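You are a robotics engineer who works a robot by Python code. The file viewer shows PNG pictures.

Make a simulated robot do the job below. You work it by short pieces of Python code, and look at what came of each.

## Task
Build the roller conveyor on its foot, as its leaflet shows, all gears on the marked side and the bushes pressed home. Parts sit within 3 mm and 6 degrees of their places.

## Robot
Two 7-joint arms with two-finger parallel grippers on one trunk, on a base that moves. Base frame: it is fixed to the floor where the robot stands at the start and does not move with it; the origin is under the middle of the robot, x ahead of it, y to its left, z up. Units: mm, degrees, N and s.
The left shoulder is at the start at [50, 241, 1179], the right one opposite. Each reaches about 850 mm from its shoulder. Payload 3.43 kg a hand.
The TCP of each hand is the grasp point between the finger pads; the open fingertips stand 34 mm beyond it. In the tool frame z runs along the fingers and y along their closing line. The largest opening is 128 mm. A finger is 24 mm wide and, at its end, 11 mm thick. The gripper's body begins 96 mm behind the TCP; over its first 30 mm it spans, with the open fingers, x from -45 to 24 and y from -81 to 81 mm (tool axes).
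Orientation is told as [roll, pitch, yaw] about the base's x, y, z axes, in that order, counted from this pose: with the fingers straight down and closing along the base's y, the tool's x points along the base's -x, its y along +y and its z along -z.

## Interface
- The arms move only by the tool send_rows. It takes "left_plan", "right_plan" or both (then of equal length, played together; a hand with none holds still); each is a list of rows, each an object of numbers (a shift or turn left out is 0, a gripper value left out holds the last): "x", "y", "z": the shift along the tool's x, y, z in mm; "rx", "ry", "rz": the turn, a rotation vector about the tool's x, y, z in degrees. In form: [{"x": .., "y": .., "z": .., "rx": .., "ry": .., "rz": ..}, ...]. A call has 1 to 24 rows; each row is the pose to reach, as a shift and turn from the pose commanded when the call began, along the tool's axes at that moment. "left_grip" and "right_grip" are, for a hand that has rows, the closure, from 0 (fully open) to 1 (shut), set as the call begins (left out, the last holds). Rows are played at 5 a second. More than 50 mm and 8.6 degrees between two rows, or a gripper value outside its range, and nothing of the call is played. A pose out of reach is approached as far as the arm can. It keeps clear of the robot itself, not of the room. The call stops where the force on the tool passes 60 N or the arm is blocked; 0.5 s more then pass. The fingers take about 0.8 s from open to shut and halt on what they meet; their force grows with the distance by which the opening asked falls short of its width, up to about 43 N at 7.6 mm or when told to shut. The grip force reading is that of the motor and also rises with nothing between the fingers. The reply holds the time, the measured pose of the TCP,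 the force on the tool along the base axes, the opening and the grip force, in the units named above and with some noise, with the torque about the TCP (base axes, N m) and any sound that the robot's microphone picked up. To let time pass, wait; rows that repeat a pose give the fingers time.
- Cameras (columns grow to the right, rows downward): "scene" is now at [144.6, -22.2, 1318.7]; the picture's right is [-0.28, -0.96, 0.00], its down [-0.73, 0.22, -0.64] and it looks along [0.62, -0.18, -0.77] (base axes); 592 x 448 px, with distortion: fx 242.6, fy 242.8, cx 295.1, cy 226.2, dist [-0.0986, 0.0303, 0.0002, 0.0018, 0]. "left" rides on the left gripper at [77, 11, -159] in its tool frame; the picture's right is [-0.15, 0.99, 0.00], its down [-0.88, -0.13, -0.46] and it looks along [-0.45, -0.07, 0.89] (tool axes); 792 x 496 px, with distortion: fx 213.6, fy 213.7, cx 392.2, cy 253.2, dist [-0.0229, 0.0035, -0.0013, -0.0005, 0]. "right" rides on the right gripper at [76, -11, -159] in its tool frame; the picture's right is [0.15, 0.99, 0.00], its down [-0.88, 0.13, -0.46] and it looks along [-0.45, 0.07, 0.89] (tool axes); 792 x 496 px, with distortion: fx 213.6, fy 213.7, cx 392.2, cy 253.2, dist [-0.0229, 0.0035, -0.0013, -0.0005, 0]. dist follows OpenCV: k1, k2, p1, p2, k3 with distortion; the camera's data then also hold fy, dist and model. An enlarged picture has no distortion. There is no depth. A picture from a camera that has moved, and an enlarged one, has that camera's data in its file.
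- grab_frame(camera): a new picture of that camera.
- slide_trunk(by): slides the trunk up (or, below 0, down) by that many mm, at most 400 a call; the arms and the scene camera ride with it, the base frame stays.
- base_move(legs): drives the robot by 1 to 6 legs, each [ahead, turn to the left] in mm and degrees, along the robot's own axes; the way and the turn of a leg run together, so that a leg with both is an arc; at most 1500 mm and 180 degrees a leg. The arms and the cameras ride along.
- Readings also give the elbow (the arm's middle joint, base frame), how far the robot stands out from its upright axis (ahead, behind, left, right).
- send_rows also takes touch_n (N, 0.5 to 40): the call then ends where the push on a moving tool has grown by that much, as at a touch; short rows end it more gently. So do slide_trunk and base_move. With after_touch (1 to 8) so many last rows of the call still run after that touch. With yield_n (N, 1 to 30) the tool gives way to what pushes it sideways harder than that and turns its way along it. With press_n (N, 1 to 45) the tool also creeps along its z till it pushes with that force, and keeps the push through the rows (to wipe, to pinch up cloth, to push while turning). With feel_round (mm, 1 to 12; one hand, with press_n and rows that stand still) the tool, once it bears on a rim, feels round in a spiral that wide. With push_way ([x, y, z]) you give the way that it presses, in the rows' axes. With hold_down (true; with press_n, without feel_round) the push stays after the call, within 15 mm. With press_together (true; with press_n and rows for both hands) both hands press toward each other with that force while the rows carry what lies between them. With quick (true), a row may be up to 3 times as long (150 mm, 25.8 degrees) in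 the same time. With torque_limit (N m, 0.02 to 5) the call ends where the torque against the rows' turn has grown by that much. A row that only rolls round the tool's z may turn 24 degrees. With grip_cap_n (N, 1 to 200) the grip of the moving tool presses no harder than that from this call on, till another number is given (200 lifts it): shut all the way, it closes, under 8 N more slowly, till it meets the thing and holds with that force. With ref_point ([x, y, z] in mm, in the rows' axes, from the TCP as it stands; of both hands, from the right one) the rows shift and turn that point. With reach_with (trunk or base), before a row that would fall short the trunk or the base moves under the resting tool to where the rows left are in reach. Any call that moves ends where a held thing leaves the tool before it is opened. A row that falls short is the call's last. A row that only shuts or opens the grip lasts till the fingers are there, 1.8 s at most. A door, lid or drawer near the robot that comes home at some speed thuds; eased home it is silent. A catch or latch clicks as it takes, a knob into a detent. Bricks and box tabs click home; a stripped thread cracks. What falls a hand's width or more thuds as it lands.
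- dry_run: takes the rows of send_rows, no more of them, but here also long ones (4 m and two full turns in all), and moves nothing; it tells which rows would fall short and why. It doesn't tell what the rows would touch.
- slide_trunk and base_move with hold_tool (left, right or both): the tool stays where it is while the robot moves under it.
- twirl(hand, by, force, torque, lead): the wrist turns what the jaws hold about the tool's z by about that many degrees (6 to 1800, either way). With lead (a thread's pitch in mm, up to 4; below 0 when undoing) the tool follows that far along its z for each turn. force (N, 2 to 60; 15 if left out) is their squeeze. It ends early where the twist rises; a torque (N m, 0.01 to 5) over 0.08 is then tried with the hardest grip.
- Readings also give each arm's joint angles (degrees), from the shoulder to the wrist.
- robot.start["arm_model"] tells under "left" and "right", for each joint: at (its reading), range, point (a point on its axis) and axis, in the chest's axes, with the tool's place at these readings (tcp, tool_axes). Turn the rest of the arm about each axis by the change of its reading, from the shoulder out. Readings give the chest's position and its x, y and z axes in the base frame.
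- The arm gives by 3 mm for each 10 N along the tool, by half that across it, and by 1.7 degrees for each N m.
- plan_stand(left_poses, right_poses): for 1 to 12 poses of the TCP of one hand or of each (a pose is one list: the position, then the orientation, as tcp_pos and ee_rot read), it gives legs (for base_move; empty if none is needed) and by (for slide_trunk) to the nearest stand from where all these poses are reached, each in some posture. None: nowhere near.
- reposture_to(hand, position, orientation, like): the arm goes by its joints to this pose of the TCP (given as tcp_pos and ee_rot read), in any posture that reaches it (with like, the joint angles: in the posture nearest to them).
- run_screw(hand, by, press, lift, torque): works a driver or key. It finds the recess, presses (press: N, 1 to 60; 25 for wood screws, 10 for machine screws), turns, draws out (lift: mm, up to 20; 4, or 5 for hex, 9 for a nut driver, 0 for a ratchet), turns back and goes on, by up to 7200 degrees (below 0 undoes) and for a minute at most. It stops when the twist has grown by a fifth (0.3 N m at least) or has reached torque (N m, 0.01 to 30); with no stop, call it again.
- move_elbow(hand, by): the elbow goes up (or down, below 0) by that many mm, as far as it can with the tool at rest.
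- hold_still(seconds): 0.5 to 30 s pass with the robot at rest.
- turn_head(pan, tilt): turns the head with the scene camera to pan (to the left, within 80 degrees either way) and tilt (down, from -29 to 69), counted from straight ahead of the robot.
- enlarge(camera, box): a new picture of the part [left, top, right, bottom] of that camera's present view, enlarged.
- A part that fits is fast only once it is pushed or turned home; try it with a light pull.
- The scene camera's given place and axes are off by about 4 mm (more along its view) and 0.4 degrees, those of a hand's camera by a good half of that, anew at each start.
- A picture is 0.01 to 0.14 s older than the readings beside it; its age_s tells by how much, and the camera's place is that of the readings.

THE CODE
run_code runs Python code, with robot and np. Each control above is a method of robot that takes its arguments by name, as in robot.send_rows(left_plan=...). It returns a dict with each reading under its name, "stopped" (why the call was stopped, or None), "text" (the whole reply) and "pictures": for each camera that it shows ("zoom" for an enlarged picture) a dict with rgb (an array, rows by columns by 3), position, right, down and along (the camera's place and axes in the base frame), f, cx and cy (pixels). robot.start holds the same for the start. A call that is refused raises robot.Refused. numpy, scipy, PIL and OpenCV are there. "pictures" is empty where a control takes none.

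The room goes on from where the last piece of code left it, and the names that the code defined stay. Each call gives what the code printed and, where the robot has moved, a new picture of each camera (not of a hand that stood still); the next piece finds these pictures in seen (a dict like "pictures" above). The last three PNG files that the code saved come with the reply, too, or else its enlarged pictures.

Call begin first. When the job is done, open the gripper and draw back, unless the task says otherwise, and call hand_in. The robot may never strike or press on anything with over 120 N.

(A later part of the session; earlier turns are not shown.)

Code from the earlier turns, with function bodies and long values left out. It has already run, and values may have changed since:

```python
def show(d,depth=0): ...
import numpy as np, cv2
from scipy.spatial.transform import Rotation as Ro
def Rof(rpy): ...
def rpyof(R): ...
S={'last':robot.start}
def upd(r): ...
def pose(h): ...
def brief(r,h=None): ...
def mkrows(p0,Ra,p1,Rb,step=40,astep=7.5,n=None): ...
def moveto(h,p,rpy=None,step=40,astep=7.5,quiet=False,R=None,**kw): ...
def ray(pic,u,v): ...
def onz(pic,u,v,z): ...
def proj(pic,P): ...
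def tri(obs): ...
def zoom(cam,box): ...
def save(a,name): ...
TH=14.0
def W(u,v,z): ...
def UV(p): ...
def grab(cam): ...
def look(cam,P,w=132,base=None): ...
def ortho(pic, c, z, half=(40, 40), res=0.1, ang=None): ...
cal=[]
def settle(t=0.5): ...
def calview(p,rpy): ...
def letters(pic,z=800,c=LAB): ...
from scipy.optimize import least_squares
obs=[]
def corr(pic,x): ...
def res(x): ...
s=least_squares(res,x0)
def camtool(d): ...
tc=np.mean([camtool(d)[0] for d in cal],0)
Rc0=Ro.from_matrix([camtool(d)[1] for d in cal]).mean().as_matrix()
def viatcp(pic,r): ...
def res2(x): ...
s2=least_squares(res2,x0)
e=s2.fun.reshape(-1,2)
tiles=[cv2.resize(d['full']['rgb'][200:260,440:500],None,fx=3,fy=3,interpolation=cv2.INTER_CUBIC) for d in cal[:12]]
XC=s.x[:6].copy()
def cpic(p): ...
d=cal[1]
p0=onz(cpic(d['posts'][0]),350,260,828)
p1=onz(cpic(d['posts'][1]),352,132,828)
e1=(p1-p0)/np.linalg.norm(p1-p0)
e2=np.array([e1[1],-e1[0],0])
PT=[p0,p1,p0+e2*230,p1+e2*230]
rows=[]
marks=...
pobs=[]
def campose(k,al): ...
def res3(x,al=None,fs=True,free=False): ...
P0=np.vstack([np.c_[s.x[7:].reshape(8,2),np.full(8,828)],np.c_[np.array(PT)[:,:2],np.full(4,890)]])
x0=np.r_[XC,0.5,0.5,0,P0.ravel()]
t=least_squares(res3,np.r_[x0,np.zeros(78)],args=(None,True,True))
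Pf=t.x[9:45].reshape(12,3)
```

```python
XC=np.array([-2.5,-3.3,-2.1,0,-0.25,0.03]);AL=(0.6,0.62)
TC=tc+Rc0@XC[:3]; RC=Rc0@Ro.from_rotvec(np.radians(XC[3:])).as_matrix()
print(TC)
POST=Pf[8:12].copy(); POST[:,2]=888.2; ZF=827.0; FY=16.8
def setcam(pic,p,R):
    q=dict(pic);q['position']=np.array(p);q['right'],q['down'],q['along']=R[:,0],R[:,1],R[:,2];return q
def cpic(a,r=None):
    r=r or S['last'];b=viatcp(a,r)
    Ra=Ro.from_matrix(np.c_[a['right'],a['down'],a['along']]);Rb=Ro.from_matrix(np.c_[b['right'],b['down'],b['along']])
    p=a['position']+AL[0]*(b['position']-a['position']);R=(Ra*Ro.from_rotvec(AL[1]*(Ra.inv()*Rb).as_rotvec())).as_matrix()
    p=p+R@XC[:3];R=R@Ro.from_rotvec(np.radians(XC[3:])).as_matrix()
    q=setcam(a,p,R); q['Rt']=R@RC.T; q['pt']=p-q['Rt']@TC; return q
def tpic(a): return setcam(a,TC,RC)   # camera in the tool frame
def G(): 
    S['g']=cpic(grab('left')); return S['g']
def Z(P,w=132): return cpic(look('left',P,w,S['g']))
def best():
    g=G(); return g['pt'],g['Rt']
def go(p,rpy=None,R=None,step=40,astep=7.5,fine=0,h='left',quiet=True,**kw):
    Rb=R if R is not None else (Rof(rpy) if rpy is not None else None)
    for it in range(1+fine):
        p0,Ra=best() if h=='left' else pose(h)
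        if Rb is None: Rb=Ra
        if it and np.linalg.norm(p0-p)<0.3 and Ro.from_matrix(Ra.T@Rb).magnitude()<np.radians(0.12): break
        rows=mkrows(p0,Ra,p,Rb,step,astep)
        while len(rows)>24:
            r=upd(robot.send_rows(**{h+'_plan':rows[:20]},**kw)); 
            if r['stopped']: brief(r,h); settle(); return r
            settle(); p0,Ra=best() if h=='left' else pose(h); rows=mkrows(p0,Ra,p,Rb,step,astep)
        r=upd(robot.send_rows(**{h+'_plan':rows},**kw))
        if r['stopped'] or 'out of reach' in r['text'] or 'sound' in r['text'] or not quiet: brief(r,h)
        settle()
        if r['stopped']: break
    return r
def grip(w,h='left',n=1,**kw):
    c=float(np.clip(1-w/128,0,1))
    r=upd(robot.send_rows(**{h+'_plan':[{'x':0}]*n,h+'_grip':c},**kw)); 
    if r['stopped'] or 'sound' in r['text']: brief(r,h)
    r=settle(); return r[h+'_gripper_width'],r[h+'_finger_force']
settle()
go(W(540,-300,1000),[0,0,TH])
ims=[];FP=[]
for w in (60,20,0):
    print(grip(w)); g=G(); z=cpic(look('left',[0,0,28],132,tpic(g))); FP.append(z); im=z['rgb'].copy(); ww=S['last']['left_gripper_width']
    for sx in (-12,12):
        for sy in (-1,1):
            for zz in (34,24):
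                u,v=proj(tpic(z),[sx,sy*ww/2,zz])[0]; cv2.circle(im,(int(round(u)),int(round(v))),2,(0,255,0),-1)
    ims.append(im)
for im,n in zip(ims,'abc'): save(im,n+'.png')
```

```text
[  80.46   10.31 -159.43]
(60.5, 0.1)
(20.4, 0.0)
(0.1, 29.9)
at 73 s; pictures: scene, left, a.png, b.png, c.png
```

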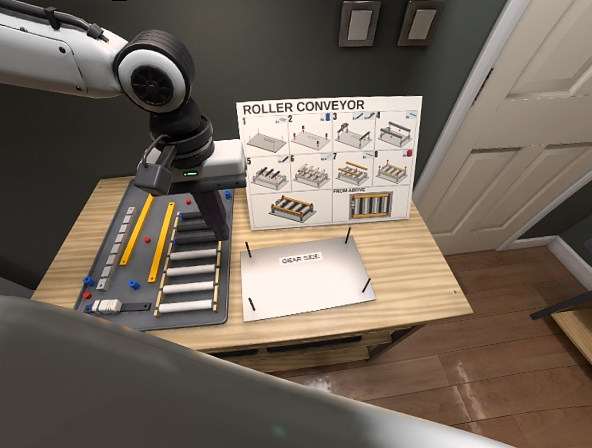

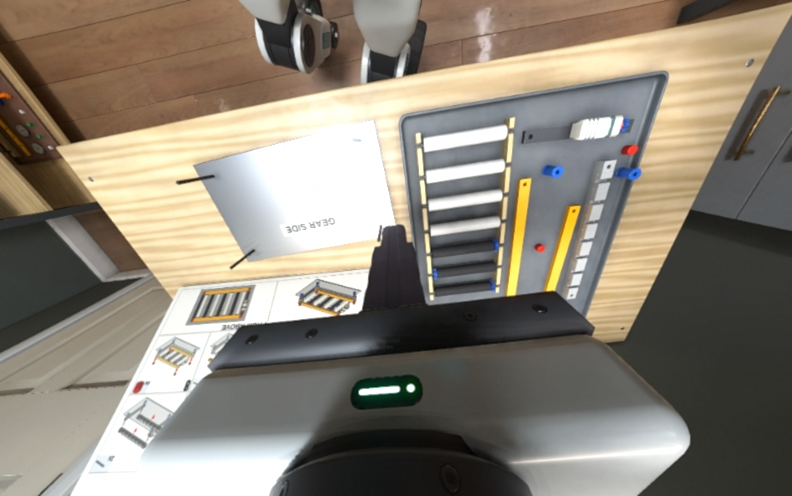

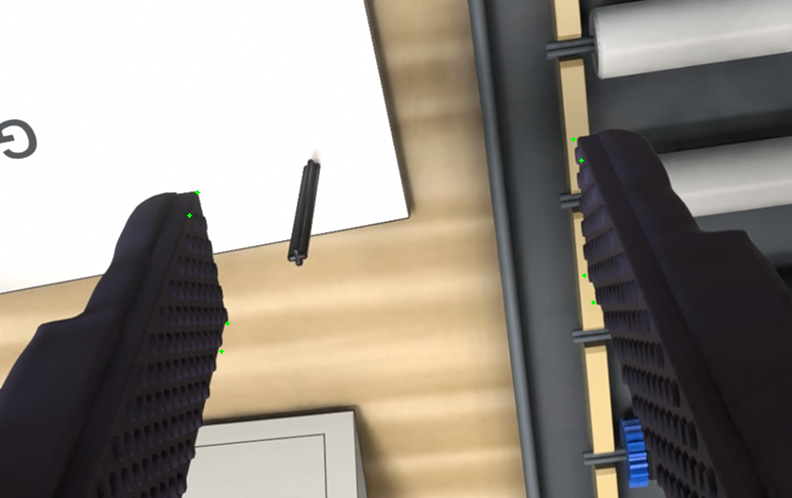

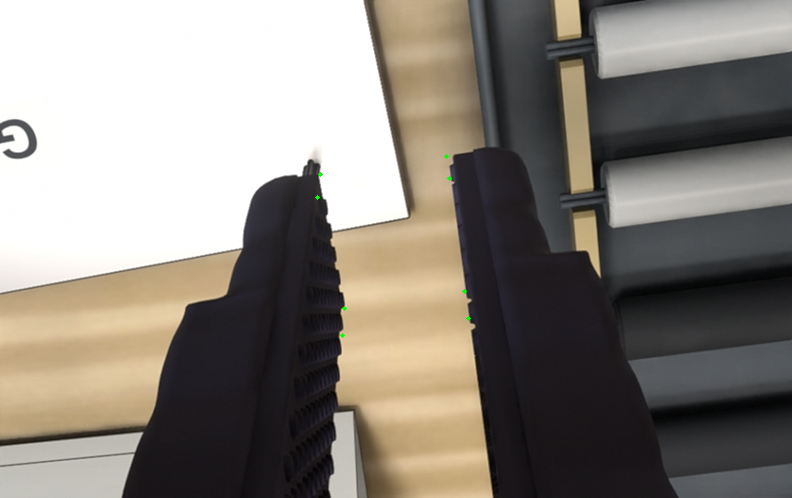

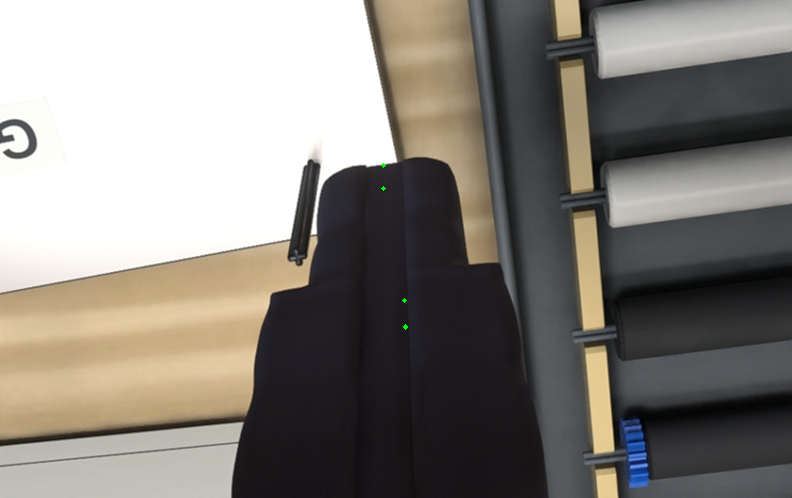

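```python
grip(128)
go(W(560,-150,935),[0,0,TH]); G(); A1=[Z(W(505,-30,835),200),Z(W(540,-200,845),200)]
go(W(600,-20,925),[0,0,TH]); G(); A2=[Z(W(505,-30,835),220),Z(W(530,10,835),132),Z(W(530,-85,835),132)]
print(S['last']['left_joint angles'])
save(A1[0]['rgb'],'a.png');save(A2[0]['rgb'],'b.png');save(A1[1]['rgb'],'c.png')
```

```text
[119.6, 102.3, -117.4, 114.3, 85.0, -94.2, 35.2]
at 79 s; pictures: scene, left, a.png, b.png, c.png
```

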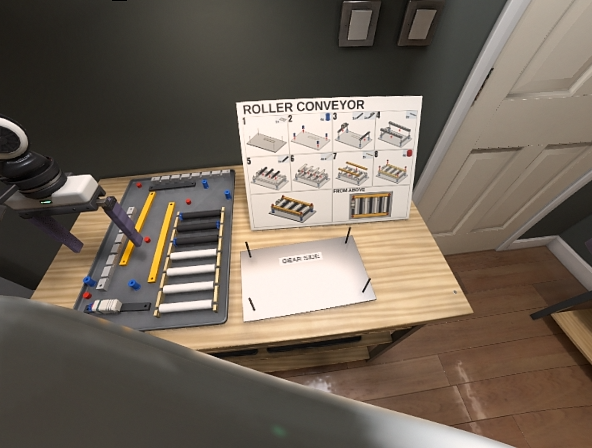

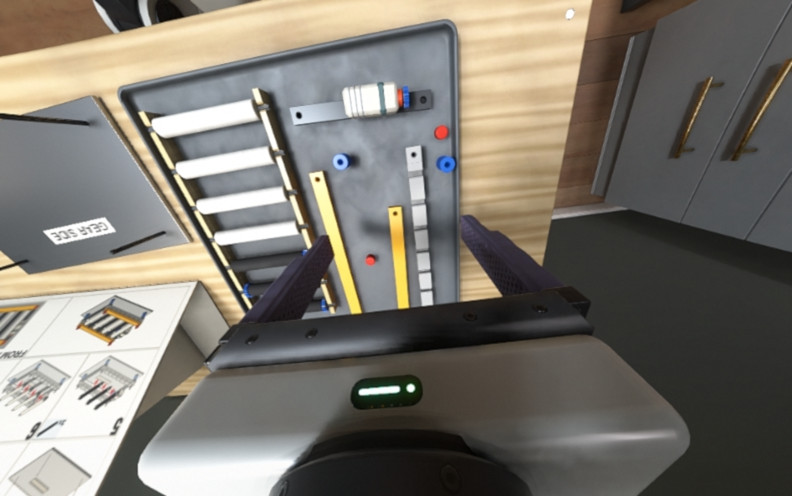

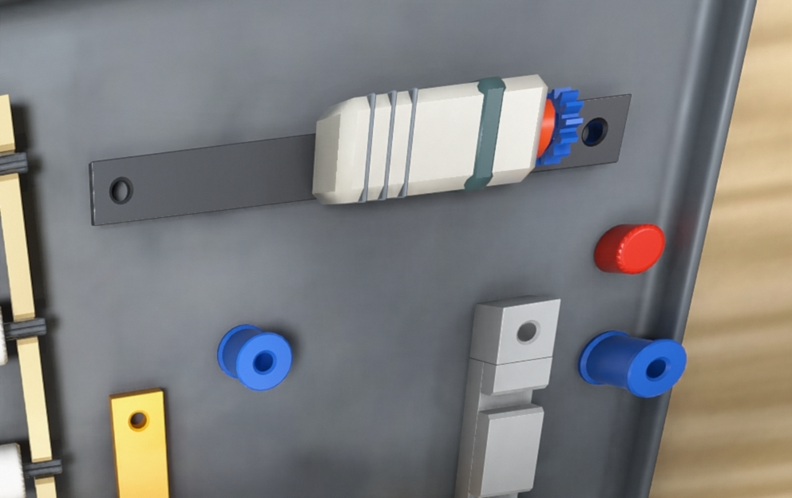

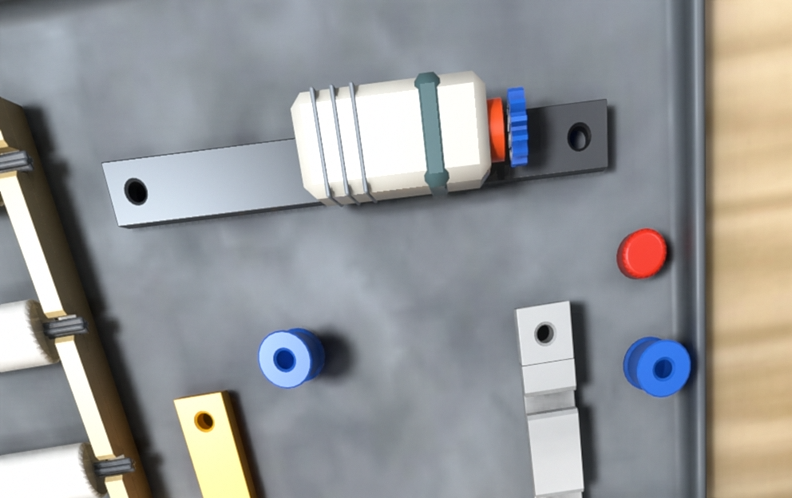

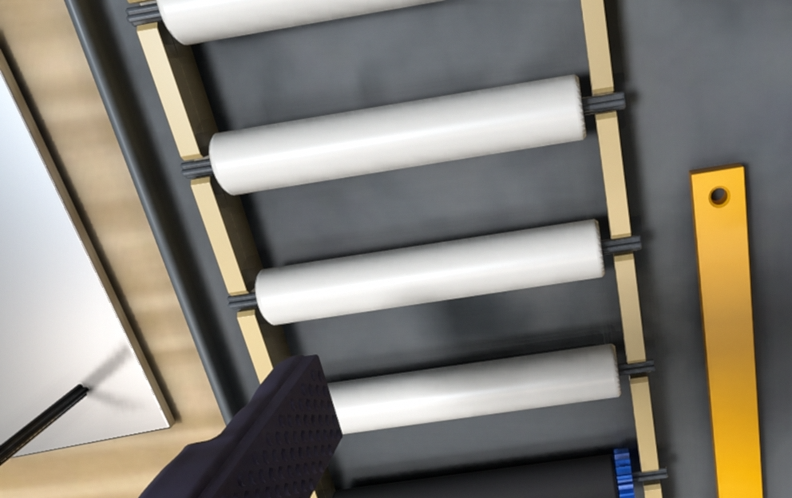

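```python
a,b=A1[0],A2[0]
pairs=dict(B1=((263,362),(284,359)),B2=((657,369),(663,369)),R1=((637,247),(642,253)),mh1=((121,190),(136,191)),mh2=((595,131),(580,136)),rail=((528,331),(545,333)),yel=((139,419),(204,421)),railc=((560,298),(570,301)),railc2=((502,305),(516,309)),yelc=((111,395),(174,398)),yelc2=((163,388),(222,390)),mc1=((92,162),(103,162)),mc2=((96,225),(119,226)),mc3=((631,94),(607,98)),motor_top=((492,88),(427,81)))
F={}
for k,(p,q) in pairs.items():
    P,e=tri([(a,*p),(b,*q)]);F[k]=P;print(k,UV(P),e)
tiles=[ortho(A2[2],F['B1'],F['B1'][2],half=(12,12),res=0.08)[0],ortho(A2[1],F['B2'],F['B2'][2],half=(12,12),res=0.08)[0],ortho(A2[1],F['rail'],F['rail'][2],half=(12,12),res=0.08)[0],
ortho(A2[2],F['yel'],F['yel'][2],half=(12,12),res=0.08)[0],ortho(A2[1],F['R1'],F['R1'][2],half=(12,12),res=0.08)[0],ortho(A2[0],F['mh2'],F['mh2'][2],half=(12,12),res=0.08)[0]]
save(np.vstack([np.hstack(tiles[:3]),np.hstack(tiles[3:])]),'a.png')
```

```text
B1 [527.48 -67.53 844.41] [0.04 0.04]
B2 [546.54  43.82 844.8 ] [0.13 0.13]
R1 [514.93  42.   829.95] [0.29 0.29]
mh1 [ 478.1  -102.11  828.88] [0.07 0.07]
mh2 [483.7   26.18 828.34] [0.09 0.09]
rail [532.04  10.67 836.63] [0.17 0.17]
yel [ 542.01 -101.65  829.19] [0.36 0.36]
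railc [524.5   19.02 835.61] [0.22 0.22]
railc2 [524.1    2.88 835.49] [0.41 0.41]
yelc [ 533.73 -109.58  827.84] [0.46 0.46]
yelc2 [533.83 -93.45 828.03] [0.25 0.25]
mc1 [ 470.   -109.34  828.15] [0.04 0.04]
mc2 [ 485.73 -109.87  829.31] [0.11 0.11]
mc3 [476.3   34.22 828.31] [0.05 0.05]
motor_top [470.2  -14.18 850.87] [0.15 0.15]
at 79 s; pictures: a.png
```

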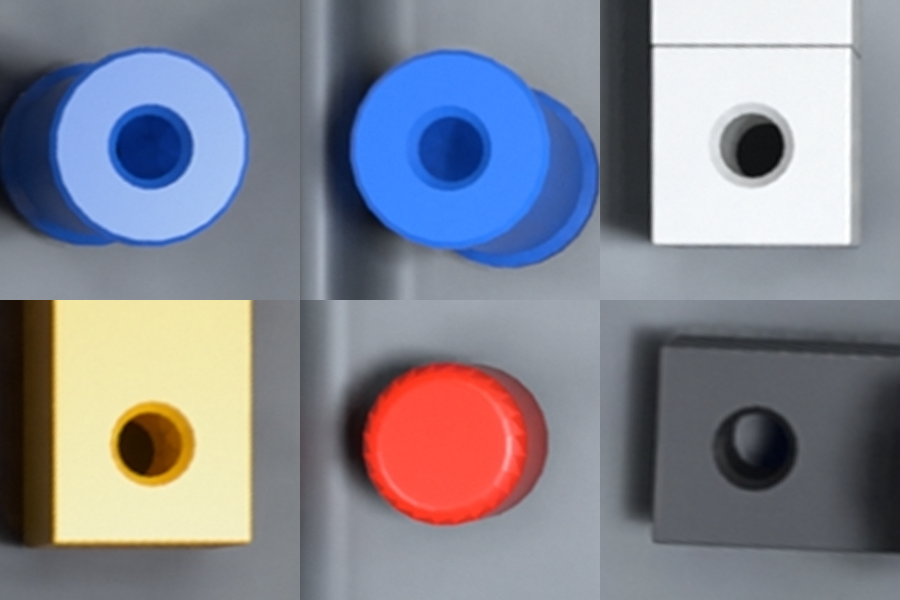

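```python
import matplotlib
def prof(pic,u,v0,v1,z):
    img,f=ortho(pic,W(u,(v0+v1)/2,0),z,half=(abs(v1-v0)/2,6),res=0.1); return img
rows=[]
for z in (821,826,831):
    rows+= [prof(A1[0],500,80,20,z),prof(A2[0],500,80,20,z),np.zeros((6,600,3),np.uint8)]
save(np.vstack(rows),'a.png')
a,b=A1[0],A2[0]
for k,(p,q) in dict(axle_end=((47,326),(85,324)),axle_end2=((62,466),(133,464)),rackc=((8,95),(22,106)),b2bot=((608,358),(650,363))).items():
    P,e=tri([(a,*p),(b,*q)]);print(k,UV(P),e)
```

```text
Traceback (most recent call last):
  File "code27", line 1, in <module>
    import matplotlib
ModuleNotFoundError: No module named 'matplotlib'
at 79 s; pictures: none, as the robot has not moved
```

```python
def prof(pic,u,v0,v1,z):
    img,f=ortho(pic,W(u,(v0+v1)/2,0),z,half=(abs(v1-v0)/2,6),res=0.1); return img
rows=[]
for z in (821,826,831):
    rows+= [prof(A1[0],500,80,20,z),prof(A2[0],500,80,20,z),np.zeros((6,600,3),np.uint8)]
save(np.vstack(rows),'a.png')
a,b=A1[0],A2[0]
for k,(p,q) in dict(axle_end=((47,326),(85,324)),axle_end2=((62,466),(133,464)),rackc=((8,95),(22,106)),b2bot=((608,358),(650,363))).items():
    P,e=tri([(a,*p),(b,*q)]);print(k,UV(P),e)
```

```text
axle_end [ 509.52 -127.04  834.76] [0.01 0.01]
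axle_end2 [ 551.55 -127.32  833.94] [0.05 0.05]
rackc [ 451.33 -130.12  820.53] [1.03 1.03]
b2bot [546.64  44.72 822.4 ] [0.03 0.03]
at 79 s; pictures: a.png
```

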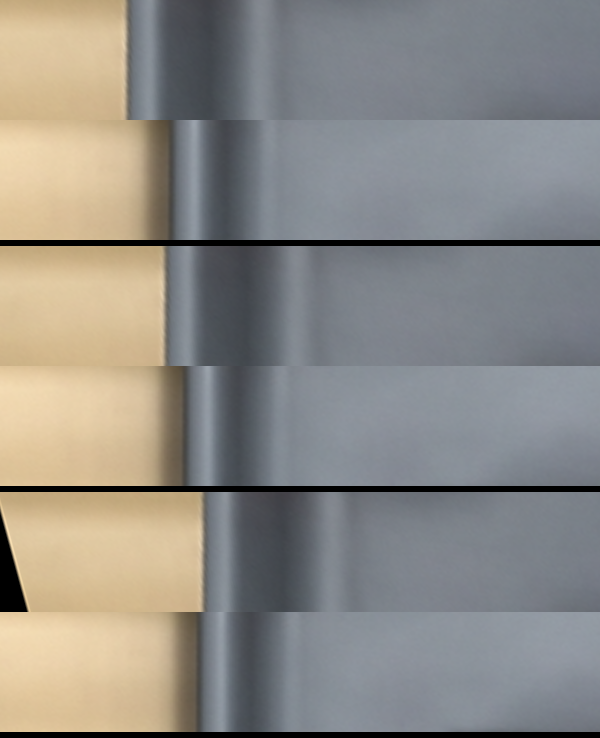

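```python
def rel(d,h='left',n=None,step=40,**kw):
    # world-frame shift
    p,R=pose(h); d=np.array(d,float)
    rows=mkrows(p,R,p+d,R,step,n=n)
    r=upd(robot.send_rows(**{h+'_plan':rows},**kw)); return r
grip(5)
go(W(590,-62,870),[0,0,TH])
r=rel([0,0,-22],step=1.5,touch_n=2.0); brief(r,'left')
r=settle(); brief(r,'left'); print(UV(best()[0]))
```

```text
left p [589.0, 82.6, 858.2] rot [0.2, 0.2, 14.2] F [0.1, -0.3, 0.2] T [-0.01, -0.01, -0.03] w 4.8 gf 0.0
STOPPED stopped in row 10 (left hand): the force on the tool changed by as much as was asked; the commanded pose now lies on the row's line, as far along as the tool got
  | left joints allow a turn about the tool's z of: [210.0, -130.0] / stopped in row 10 (left hand): the force on the tool changed by as much as was asked; the commanded pose now lies on the row's line, as far along as the tool got
left p [589.0, 82.6, 858.2] rot [0.2, 0.2, 14.2] F [0.8, 0.0, 0.5] T [0.0, 0.02, -0.05] w 4.8 gf 0.0
[591.31 -62.45 858.36]
at 86 s; pictures: scene, left
```

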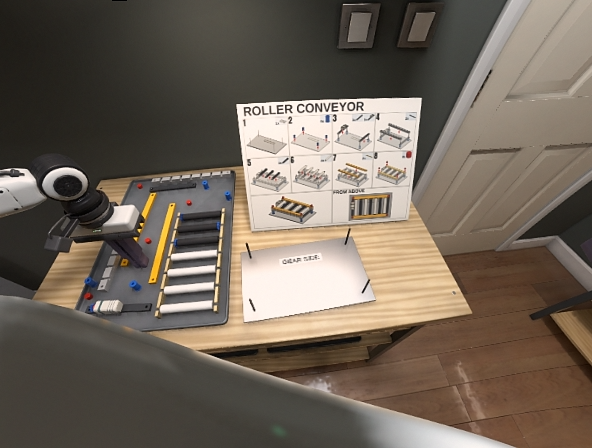

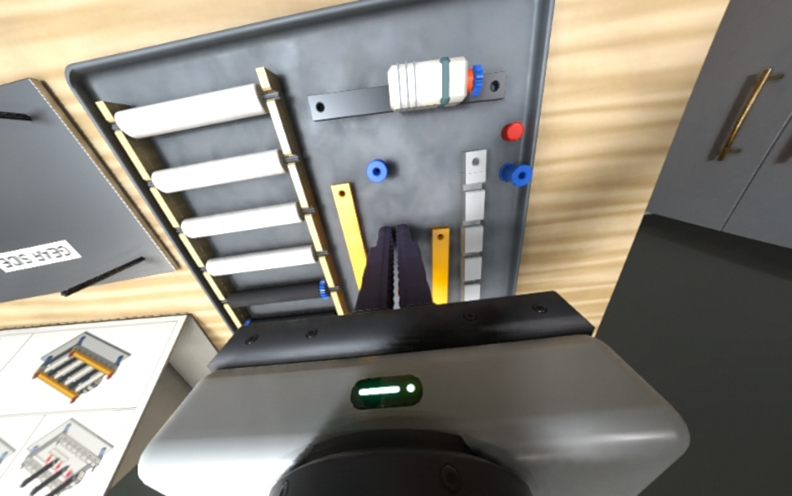

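```python
def Fm(h='left'): return np.array(S['last'][h+'_force'])
for i in range(10):
    rel([0,0,-0.6]); r=settle(); print(r['left_tcp_pos'],r['left_force'],r['left_torque'],best()[0][2].round(2))
    if Fm()[2]>3.5: break
print(r['text'])
```

```text
[588.9, 82.5, 858.1] [2.2, -0.1, 2.4] [-0.01, -0.11, -0.01] 857.93
[588.8, 82.5, 858.1] [1.1, 0.2, 5.2] [-0.01, -0.09, -0.02] 857.91
t: 88.0
left_tcp_pos: [588.8, 82.5, 858.1]
left_ee_rot: [0.2, 0.0, 14.4]
left_force: [1.1, 0.2, 5.2]
left_mean force: [2.43, 1.28, 5.08]
left_torque: [-0.01, -0.09, -0.02]
left_gripper_width: 4.7
left_finger_force: 0.2
left_joint angles: [112.3, 96.3, -127.7, 117.2, 80.5, -77.5, 44.7]
left_elbow: [328.3, 211.0, 1160.9]
right_tcp_pos: [503.1, -670.9, 1159.1]
right_ee_rot: [0.0, -0.1, -7.8]
right_force: [-0.6, -0.6, 0.9]
right_mean force: [-0.04, 0.26, 0.07]
right_torque: [-0.02, 0.02, 0.0]
right_gripper_width: 127.9
right_finger_force: 0.1
right_joint angles: [152.0, 63.5, -119.5, 115.9, -55.2, 103.7, -130.3]
right_elbow: [276.9, -850.2, 1312.4]
trunk travel left (down, up): [-352.0, 49.0]
robot x, y, heading: [219.3, -330.7, -7.8]
stands out: [378.0, 280.0, 611.0, 581.0]
chest position: [214.9, -328.0, 1180.3]
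chest axes: [[0.991, -0.1338, 0.0001], [0.1338, 0.991, 0.0002], [-0.0001, -0.0002, 1.0]]
head pan, tilt: [14.9, 51.9]
at 88 s; pictures: scene
```

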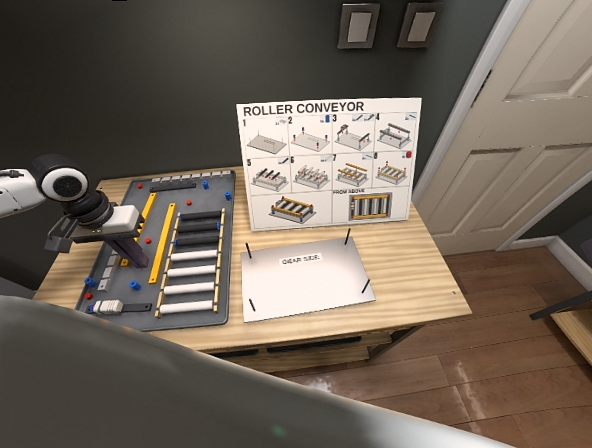

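```python
def Fm(h='left'): 
    r=S['last']; return np.array(r.get(h+'_mean force',r[h+'_force']))
def touch(dz,tn=2.0,step=1.5):
    r=rel([0,0,-dz],step=step,touch_n=tn); st=r['stopped']; r=settle()
    if st:
        rel([0,0,-0.5]); r=settle()
    print('touch',bool(st),'read z',r['left_tcp_pos'][2],'best',UV(best()[0]),Fm())
    return r
rel([0,0,20]);settle()
go(W(600,-101,875),[0,0,TH]); touch(16); rel([0,0,25]);settle()
go(W(575,11,885),[0,0,TH]); touch(16); rel([0,0,60]);settle()
go(W(520,-300,950),[0,0,TH]);go(W(510,-380,950),[0,0,TH]);go(W(510,-380,875),[0,0,TH]); touch(20); rel([0,0,80]);settle()
go(W(448.6,-334.8,935),[0,0,TH]); grip(0,grip_cap_n=5);touch(16); rel([0,0,25]);settle()
```

```text
touch True read z 866.1 best [600.51 -99.97 866.35] [-0.26  0.06  2.62]
touch True read z 873.6 best [575.08   9.07 873.28] [0.06 0.24 0.45]
touch True read z 860.8 best [ 509.58 -378.24  860.75] [-0.23 -0.22  0.13]
touch True read z 923.0 best [ 448.66 -336.92  923.22] [ 0.05 -0.32  0.51]
at 120 s; pictures: scene, left
```

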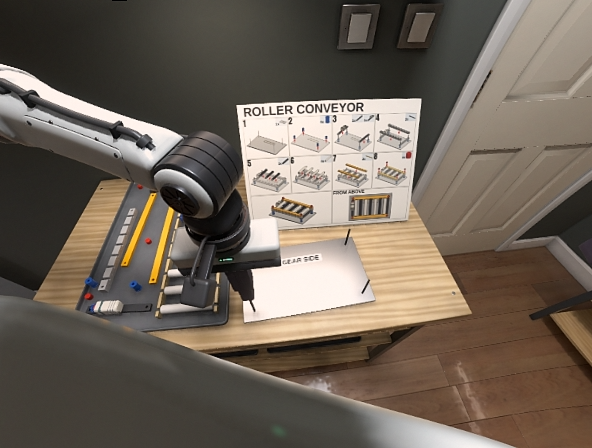

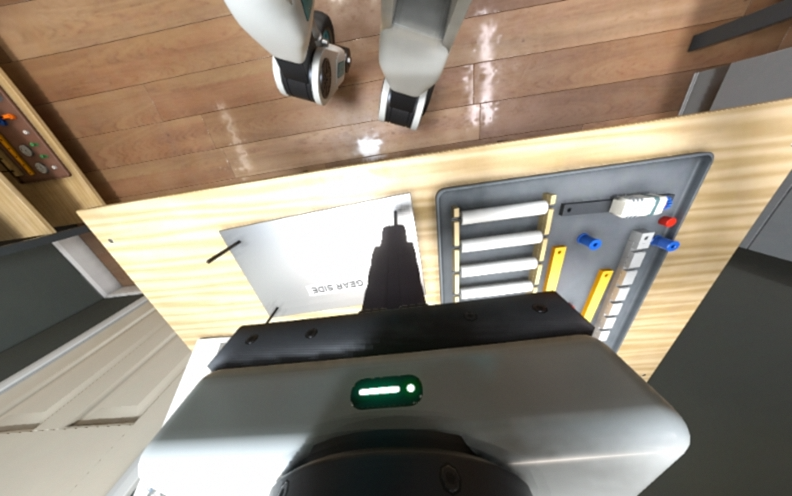

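```python
from scipy import ndimage as ndi
from scipy.optimize import minimize
FT=34.4; ZT=823.7; ZF=826.5; ZP=888.5; POST[:,2]=ZP
def circ(pic,P,r,search=4,res=0.06,rvar=0.08,ang=None,vis=True,half=None):
    radii=np.atleast_1d(r); hf=half or (radii.max()+search+1.5)
    img,f=ortho(pic,P,P[2],half=(hf,hf),res=res,ang=ang); N=img.shape[0]
    I=np.log(img.astype(np.float32)+12); I=cv2.GaussianBlur(I,(0,0),0.12/res)
    gx=cv2.Sobel(I,cv2.CV_32F,1,0);gy=cv2.Sobel(I,cv2.CV_32F,0,1)
    Jxx=(gx*gx).sum(2);Jxy=(gx*gy).sum(2);Jyy=(gy*gy).sum(2)
    th=np.linspace(0,2*np.pi,72,endpoint=False);c,s_=np.cos(th),np.sin(th)
    def score(cx,cy,k,order=1):
        t=0
        for rr in radii:
            X=np.add.outer(cx,c*rr*k/res);Y=np.add.outer(cy,s_*rr*k/res)
            m=lambda A: ndi.map_coordinates(A,[Y,X],order=order,mode='nearest')
            e=m(Jxx)*c*c+2*m(Jxy)*c*s_+m(Jyy)*s_*s_; tt=m(Jxx)+m(Jyy)
            t=t+((np.maximum(e,0)**0.25)*(e/(tt+1e-9))**2).mean(-1)
        return t
    gs=np.arange(-search,search+.01,0.15)/res+N/2; CX,CY=np.meshgrid(gs,gs)
    sc=score(CX.ravel(),CY.ravel(),1.0,0);i=sc.argmax()
    x0=np.array([CX.ravel()[i],CY.ravel()[i],0.])
    o=minimize(lambda x:-score(np.array([x[0]]),np.array([x[1]]),1+rvar*np.tanh(x[2]/10))[0],x0,method='Nelder-Mead',options=dict(initial_simplex=x0+np.vstack([np.zeros(3),np.eye(3)*2]),xatol=.05,fatol=1e-5))
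    k=1+rvar*np.tanh(o.x[2]/10); im=img.copy()
    for rr in radii:
        for a in th[::3]: cv2.circle(im,(int(round(o.x[0]+np.cos(a)*rr*k/res)),int(round(o.x[1]+np.sin(a)*rr*k/res))),1,(0,255,0),-1)
    S['vis']=cv2.resize(im,(380,380),interpolation=cv2.INTER_AREA)
    return f(o.x[0],o.x[1]),k,-o.fun
def montage(tiles,name='a.png',n=3):
    tiles=list(tiles); n=min(n,len(tiles))
    while len(tiles)%n: tiles.append(tiles[0]*0)
    save(np.vstack([np.hstack(tiles[i:i+n]) for i in range(0,len(tiles),n)]),name)
def yawR(y): return Rof([0,0,y])
def camover(P,yaw,z):  # TCP position that puts the camera right over P
    p=np.array(P,float)-yawR(yaw)@np.array([TC[0],TC[1],0]); p[2]=z; return p
grip(34,grip_cap_n=200)
B1=W(527.5,-67.5,ZT+24)
go(W(500,-200,960),[0,0,TH])
yb=TH-35
go(camover(B1,yb,905),[0,0,yb]);G()
P,k,sc_=circ(Z(B1),B1,[3.4,7.8]);print(UV(P),k,sc_);t1=S['vis']
go([P[0],P[1],ZT+24+FT+8],[0,0,yb],fine=1);G()
P2,k,sc_=circ(Z(B1),B1,[3.4,7.8]);print(UV(P2),k,sc_,UV(S['g']['pt']));montage([t1,S['vis']])
save(Z(B1,200)['rgb'],'b.png')
```

```text
[526.46 -67.04 847.7 ] 0.998980960160002 1.9991072440583058
[526.21 -66.16 847.7 ] 0.9481180241407607 2.063087883666926 [526.79 -65.69 889.94]
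at 127 s; pictures: scene, left, a.png, b.png
```

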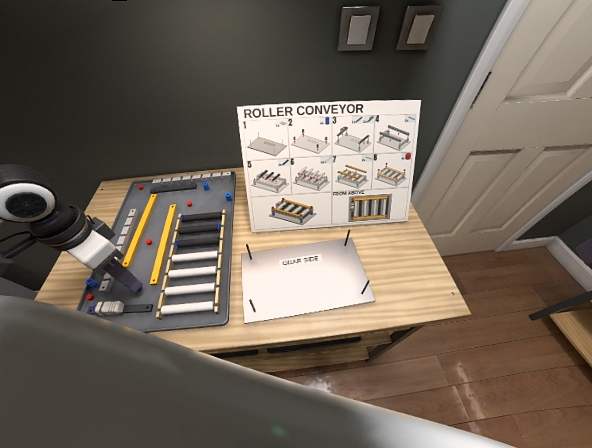

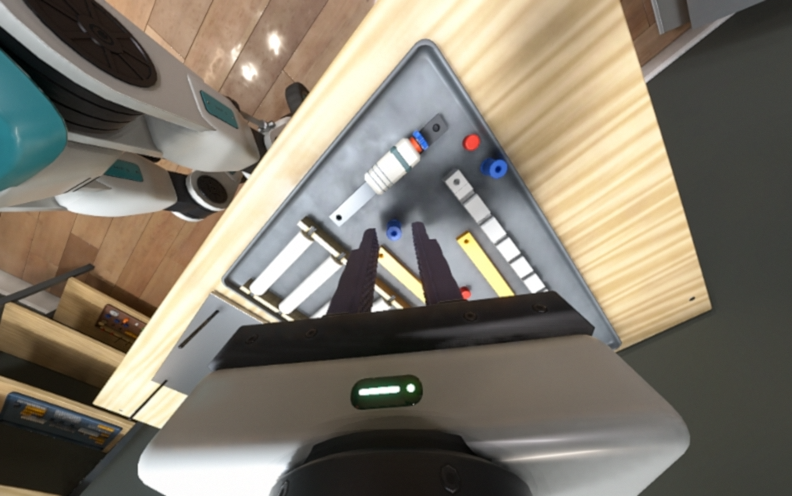

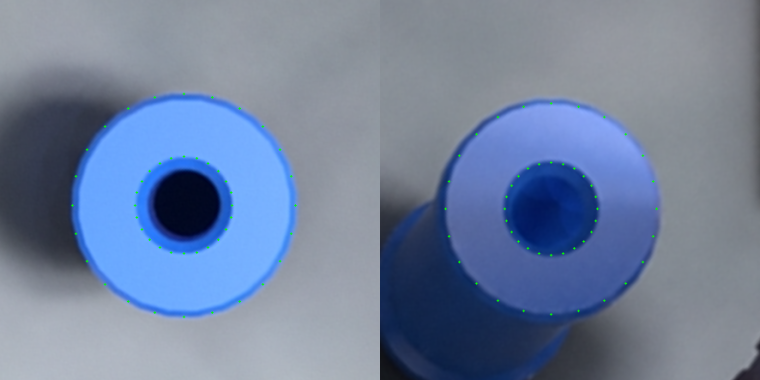

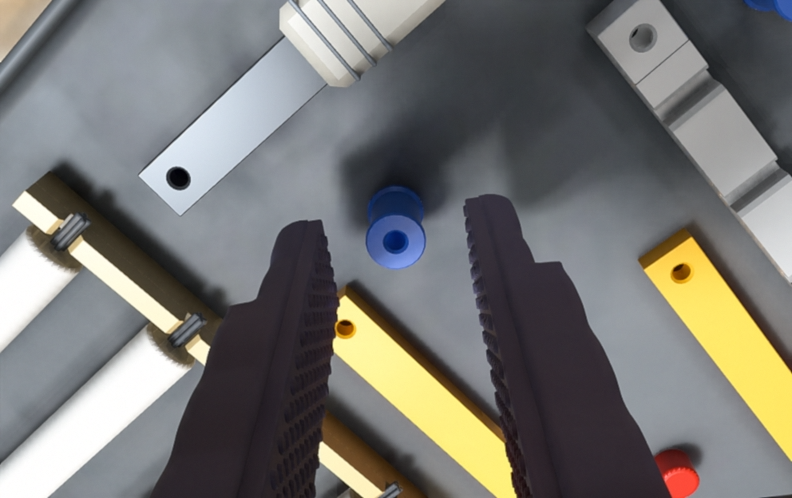

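```python
RS=[3.35,7.45]
def totool(P,g=None):
    g=g or S['g']; return g['Rt'].T@(np.array(P)-g['pt'])
def toworld(q,g=None):
    g=g or S['g']; return g['pt']+g['Rt']@np.array(q,float)
grip(28)
r=go([P2[0],P2[1],ZT+FT+2.5],[0,0,yb],step=5,touch_n=4);G()
P3,k,sc_=circ(Z(B1),B1,RS);print('before',UV(P3),k,totool(P3),Fm());t1=S['vis']
print(grip(0,grip_cap_n=20),Fm());G()
P3,k,sc_=circ(Z(B1),B1,RS);q=totool(P3);print('gripped',UV(P3),k,q);t2=S['vis']
rel([0,0,40],step=15);settle();G()
Pp=toworld(q);P4,k,sc_=circ(Z(Pp),Pp,RS);print('lifted',k,totool(P4),Fm());montage([t1,t2,S['vis']])
save(Z(Pp,132)['rgb'],'b.png')
```

```text
before [526.26 -67.01 847.7 ] 0.9829824457772135 [-0.37 -0.54 12.69] [0.18 0.14 0.13]
(15.1, 20.7) [-0.05 -0.49 -0.16]
gripped [526.54 -66.1  847.7 ] 0.9814165329140624 [-0.17  0.39 12.75]
lifted 0.9873804720444213 [-0.21  0.38 12.75] [ 0.29 -0.59  0.17]
at 134 s; pictures: scene, left, a.png, b.png
```

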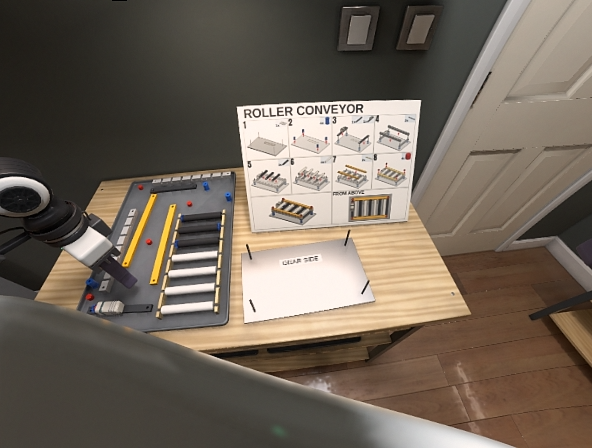

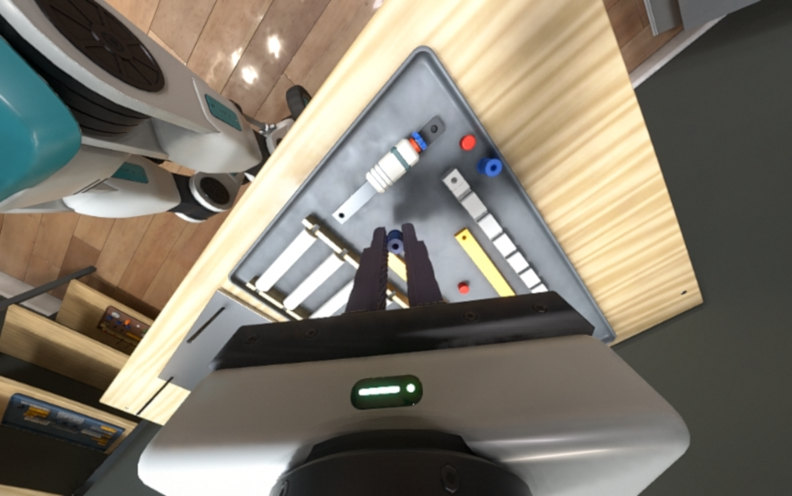

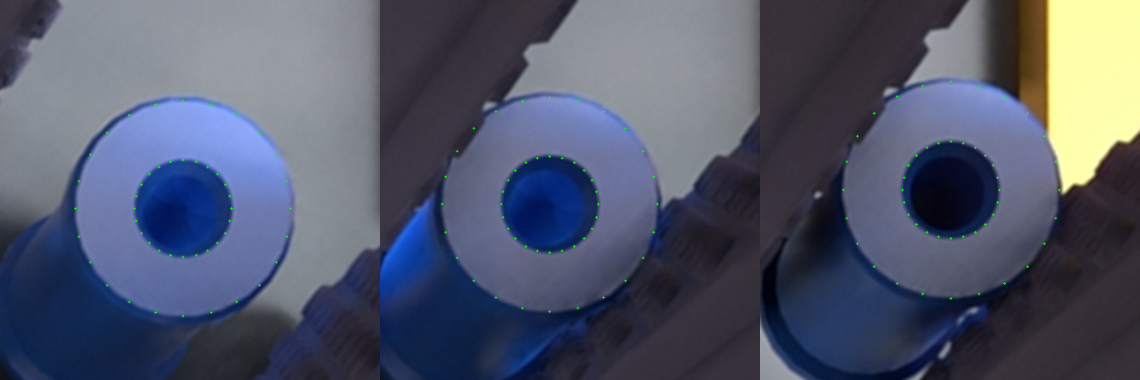

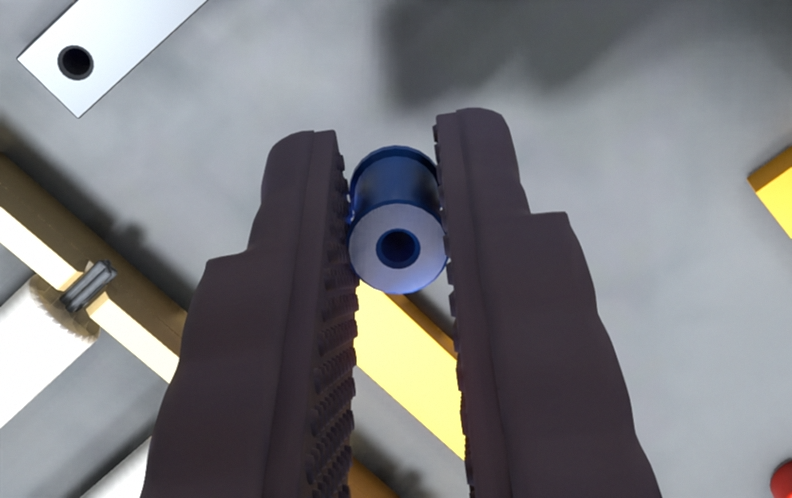

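```python
def postfind(pic,P,search=4,res=0.05,L=14,z=None):
    z=ZP if z is None else z
    P=np.array([P[0],P[1],z]); hf=search+9
    img,f=ortho(pic,P,z,half=(hf,hf),res=res,ang=FY); N=img.shape[0]
    a=np.radians(FY);eu=np.array([np.cos(a),np.sin(a),0]);ev=np.array([-eu[1],eu[0],0])
    c=pic['position']-P;H=c[2];cn=np.array([-c@ev,-c@eu])
    m=np.zeros((N,N),np.uint8)
    def sec(al,t,d,k):
        pts=np.array([[-al,-t*.55],[-al+.35,-t],[al-.35,-t],[al,-t*.55],[al,t*.55],[al-.35,t],[-al+.35,t],[-al,t*.55]])
        if k: pts=pts[:,::-1]
        return (cn+(pts-cn)*H/(H+d))/res+N/2
    for k in (0,1):
        pts=np.vstack([sec(1.95,.6,0,k),sec(2.39,.9,.6,k),sec(2.39,.9,L,k)])
        cv2.fillConvexPoly(m,(cv2.convexHull(pts.astype(np.float32))[:,0]*16).round().astype(np.int32),255,cv2.LINE_8,4)
    ct=max(cv2.findContours(m,cv2.RETR_EXTERNAL,cv2.CHAIN_APPROX_NONE)[0],key=len)[::4,0].astype(float)
    mb=cv2.GaussianBlur(m.astype(np.float32),(0,0),2);nx=-cv2.Sobel(mb,cv2.CV_32F,1,0);ny=-cv2.Sobel(mb,cv2.CV_32F,0,1)
    n=np.c_[nx[ct[:,1].astype(int),ct[:,0].astype(int)],ny[ct[:,1].astype(int),ct[:,0].astype(int)]];nn=np.linalg.norm(n,axis=1)
    dist=np.linalg.norm(ct-N/2,axis=1)*res; Ls=np.linalg.norm(cn)*L/(H+L)
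    keep=(nn>1)&(dist<6.5)
    if Ls>1.2: keep&=((ct-N/2)*res)@(cn/np.linalg.norm(cn))<max(Ls-0.3,0.5)
    ct=ct[keep];n=n[keep]/nn[keep,None]
    I=cv2.GaussianBlur(np.sqrt(img.astype(np.float32).mean(2)),(0,0),0.12/res);gx=cv2.Sobel(I,cv2.CV_32F,1,0);gy=cv2.Sobel(I,cv2.CV_32F,0,1)
    def score(dx,dy,order=1):
        X=np.add.outer(dx,ct[:,0]);Y=np.add.outer(dy,ct[:,1]);mm=lambda A: ndi.map_coordinates(A,[Y,X],order=order,mode='nearest')
        e=mm(gx)*n[:,0]+mm(gy)*n[:,1]; return (np.sign(e)*np.abs(e)**0.7).mean(-1)
    gs=np.arange(-search,search+.01,0.12)/res;CX,CY=np.meshgrid(gs,gs);sc=score(CX.ravel(),CY.ravel(),0);i=sc.argmax();x0=np.array([CX.ravel()[i],CY.ravel()[i]])
    o=minimize(lambda x:-score(x[:1],x[1:])[0],x0,method='Nelder-Mead',options=dict(initial_simplex=x0+np.array([[0,0],[2,0],[0,2.]]),xatol=.05))
    im=img.copy()
    for p in ct[::3]+o.x: cv2.circle(im,(int(round(p[0])),int(round(p[1]))),1,(0,255,0),-1)
    cv2.circle(im,(int(N/2+o.x[0]),int(N/2+o.x[1])),2,(255,0,0),-1)
    S['vis']=cv2.resize(im,(380,380),interpolation=cv2.INTER_AREA)
    return f(N/2+o.x[0],N/2+o.x[1]),-o.fun
HQ=totool(P4)+[0,0,24]   # spacer's bottom centre in the tool frame
def tcpfor(P,q,R): return np.array(P,float)-R@np.array(q,float)
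rel([0,0,55]);settle()
Rp=yawR(TH)
go(W(530,-300,960),R=Rp)
i=3;tiles=[]
for yaw in (TH-60,TH):
    Rp=yawR(yaw)
    go(tcpfor(POST[i]+[0,0,28],HQ,Rp),R=Rp,fine=1);G()
    Pm,sc_=postfind(Z(POST[i]),POST[i]);tiles.append(S['vis']);print(UV(Pm),sc_,'spacer',UV(toworld(HQ)))
montage(tiles);save(Z(POST[i])['rgb'],'b.png')
```

```text
[ 587.64 -557.67  888.5 ] 3.2551393508911133 spacer [ 587.03 -556.97  916.42]
[ 587.72 -559.22  888.5 ] 2.578638792037964 spacer [ 587.13 -558.68  916.84]
at 144 s; pictures: scene, left, a.png, b.png
```

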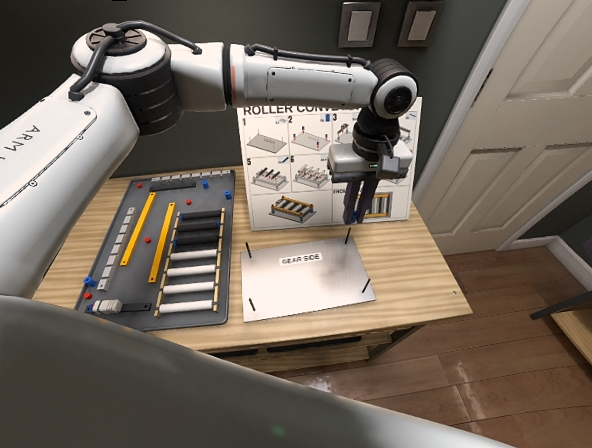

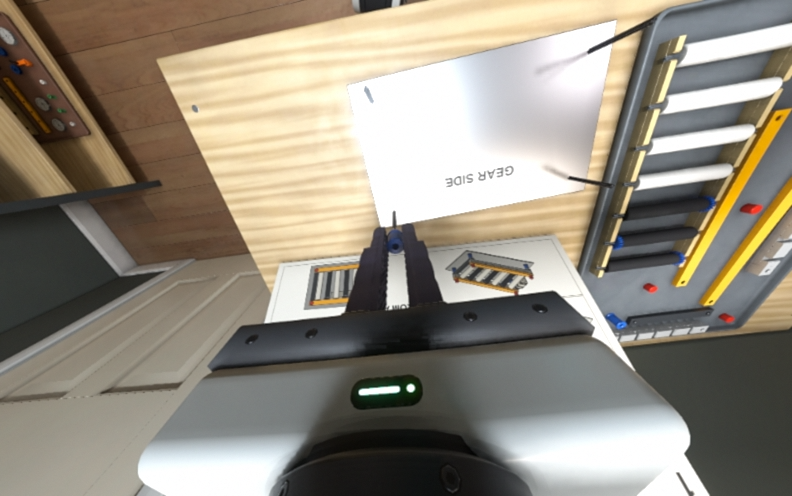

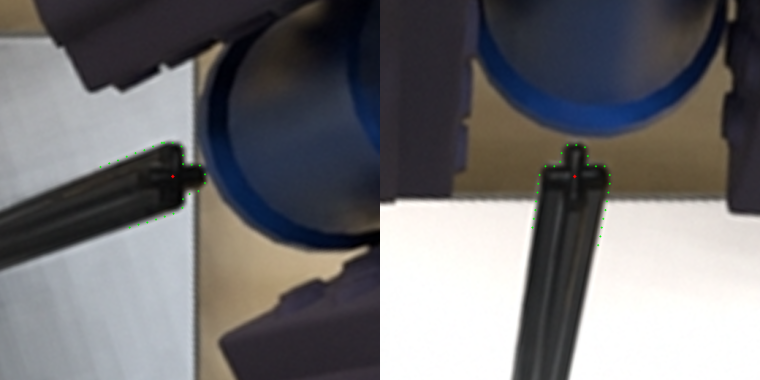

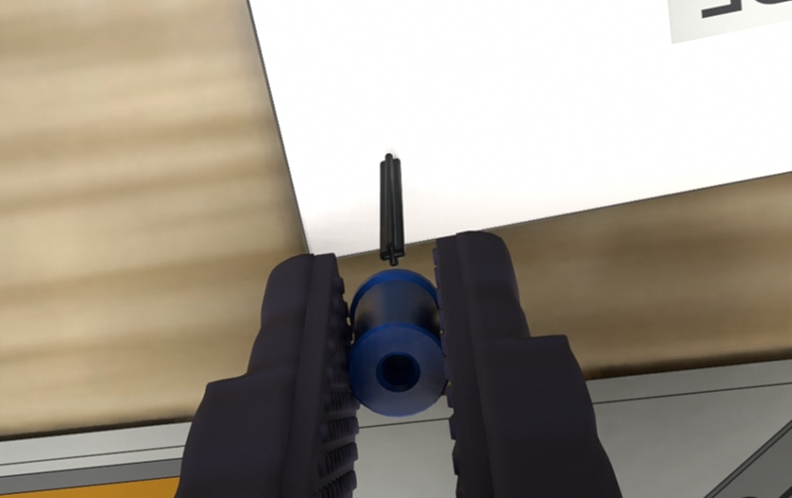

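```python
def stepdown(dz,step=2,tn=3.0,d=(0,0)):
    r=rel([d[0],d[1],-dz],step=step,touch_n=tn); st=r['stopped']
    snd=[l for l in r['text'].split('\n') if 'sound' in l or 'heard' in l]
    r=settle(); G(); print('  down',dz,'STOP' if st else '',UV(toworld(HQ)),'F',Fm(),'T',r['left_torque'],snd if snd else '')
    return st
d=Pm-toworld(HQ);rel([d[0],d[1],0]);settle();G()
Pm,sc_=postfind(Z(POST[i]),POST[i]);print(UV(Pm),UV(toworld(HQ)))
d=Pm-toworld(HQ)
stepdown(-d[2]-3,step=4,d=d[:2])
stepdown(9,step=1)
```

```text
[ 587.64 -558.74  888.5 ] [ 588.17 -558.34  917.49]
  down 25.98537500779878  [ 587.98 -560.88  891.17] F [0.35 0.08 0.44] T [-0.04, -0.02, 0.0] 
  down 9 STOP [ 586.3  -559.22  884.38] F [-0.8  -0.22 -0.55] T [0.0, 0.02, 0.05]
at 151 s; pictures: scene, left, 342_zoom.png
```

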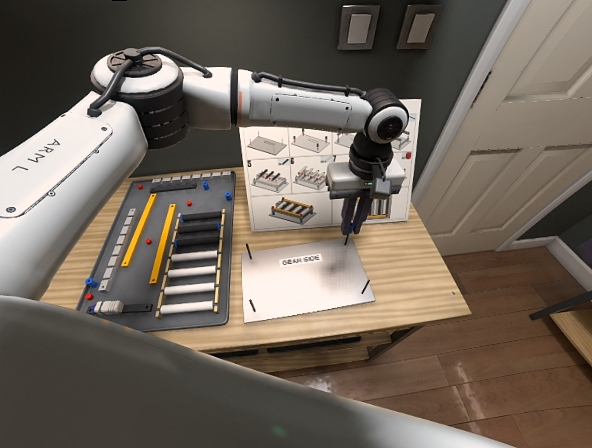

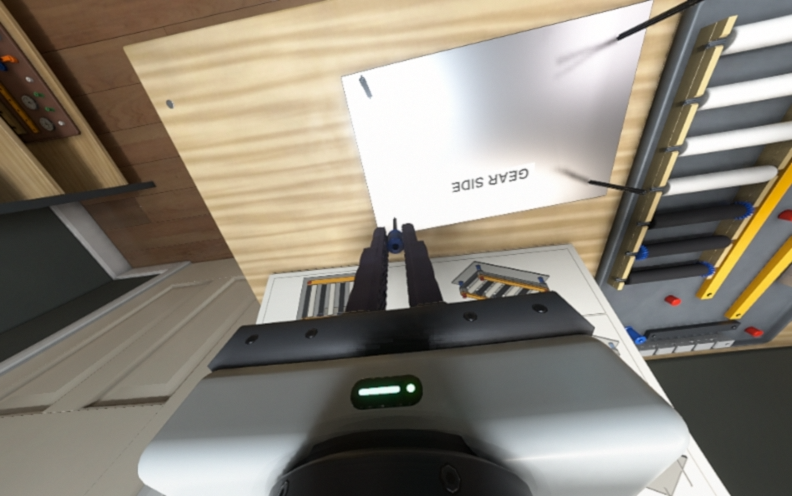

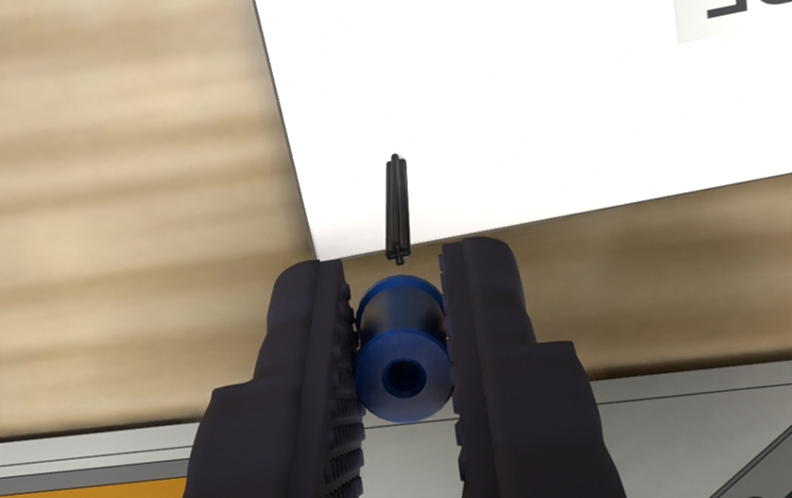

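```python
z=Z(toworld(HQ));save(z['rgb'],'a.png')
Pp=toworld(HQ-[0,0,24]);P4,k,sc_=circ(z,Pp,RS);print(k,totool(P4))
for n in range(3):
    if stepdown(6,step=1.5,tn=4): break
save(Z(toworld(HQ))['rgb'],'b.png')
```

```text
0.9899028999876957 [-0.27  0.4  12.75]
  down 6  [ 586.57 -558.5   878.61] F [-2.47  1.69  0.63] T [0.05, 0.07, 0.05] 
  down 6  [ 586.92 -559.05  871.81] F [-2.54  0.35  0.93] T [-0.01, 0.08, -0.03] 
  down 6  [ 586.17 -558.85  866.54] F [-3.46  2.26  1.64] T [0.04, 0.06, 0.0]
at 156 s; pictures: scene, left, a.png, b.png
```

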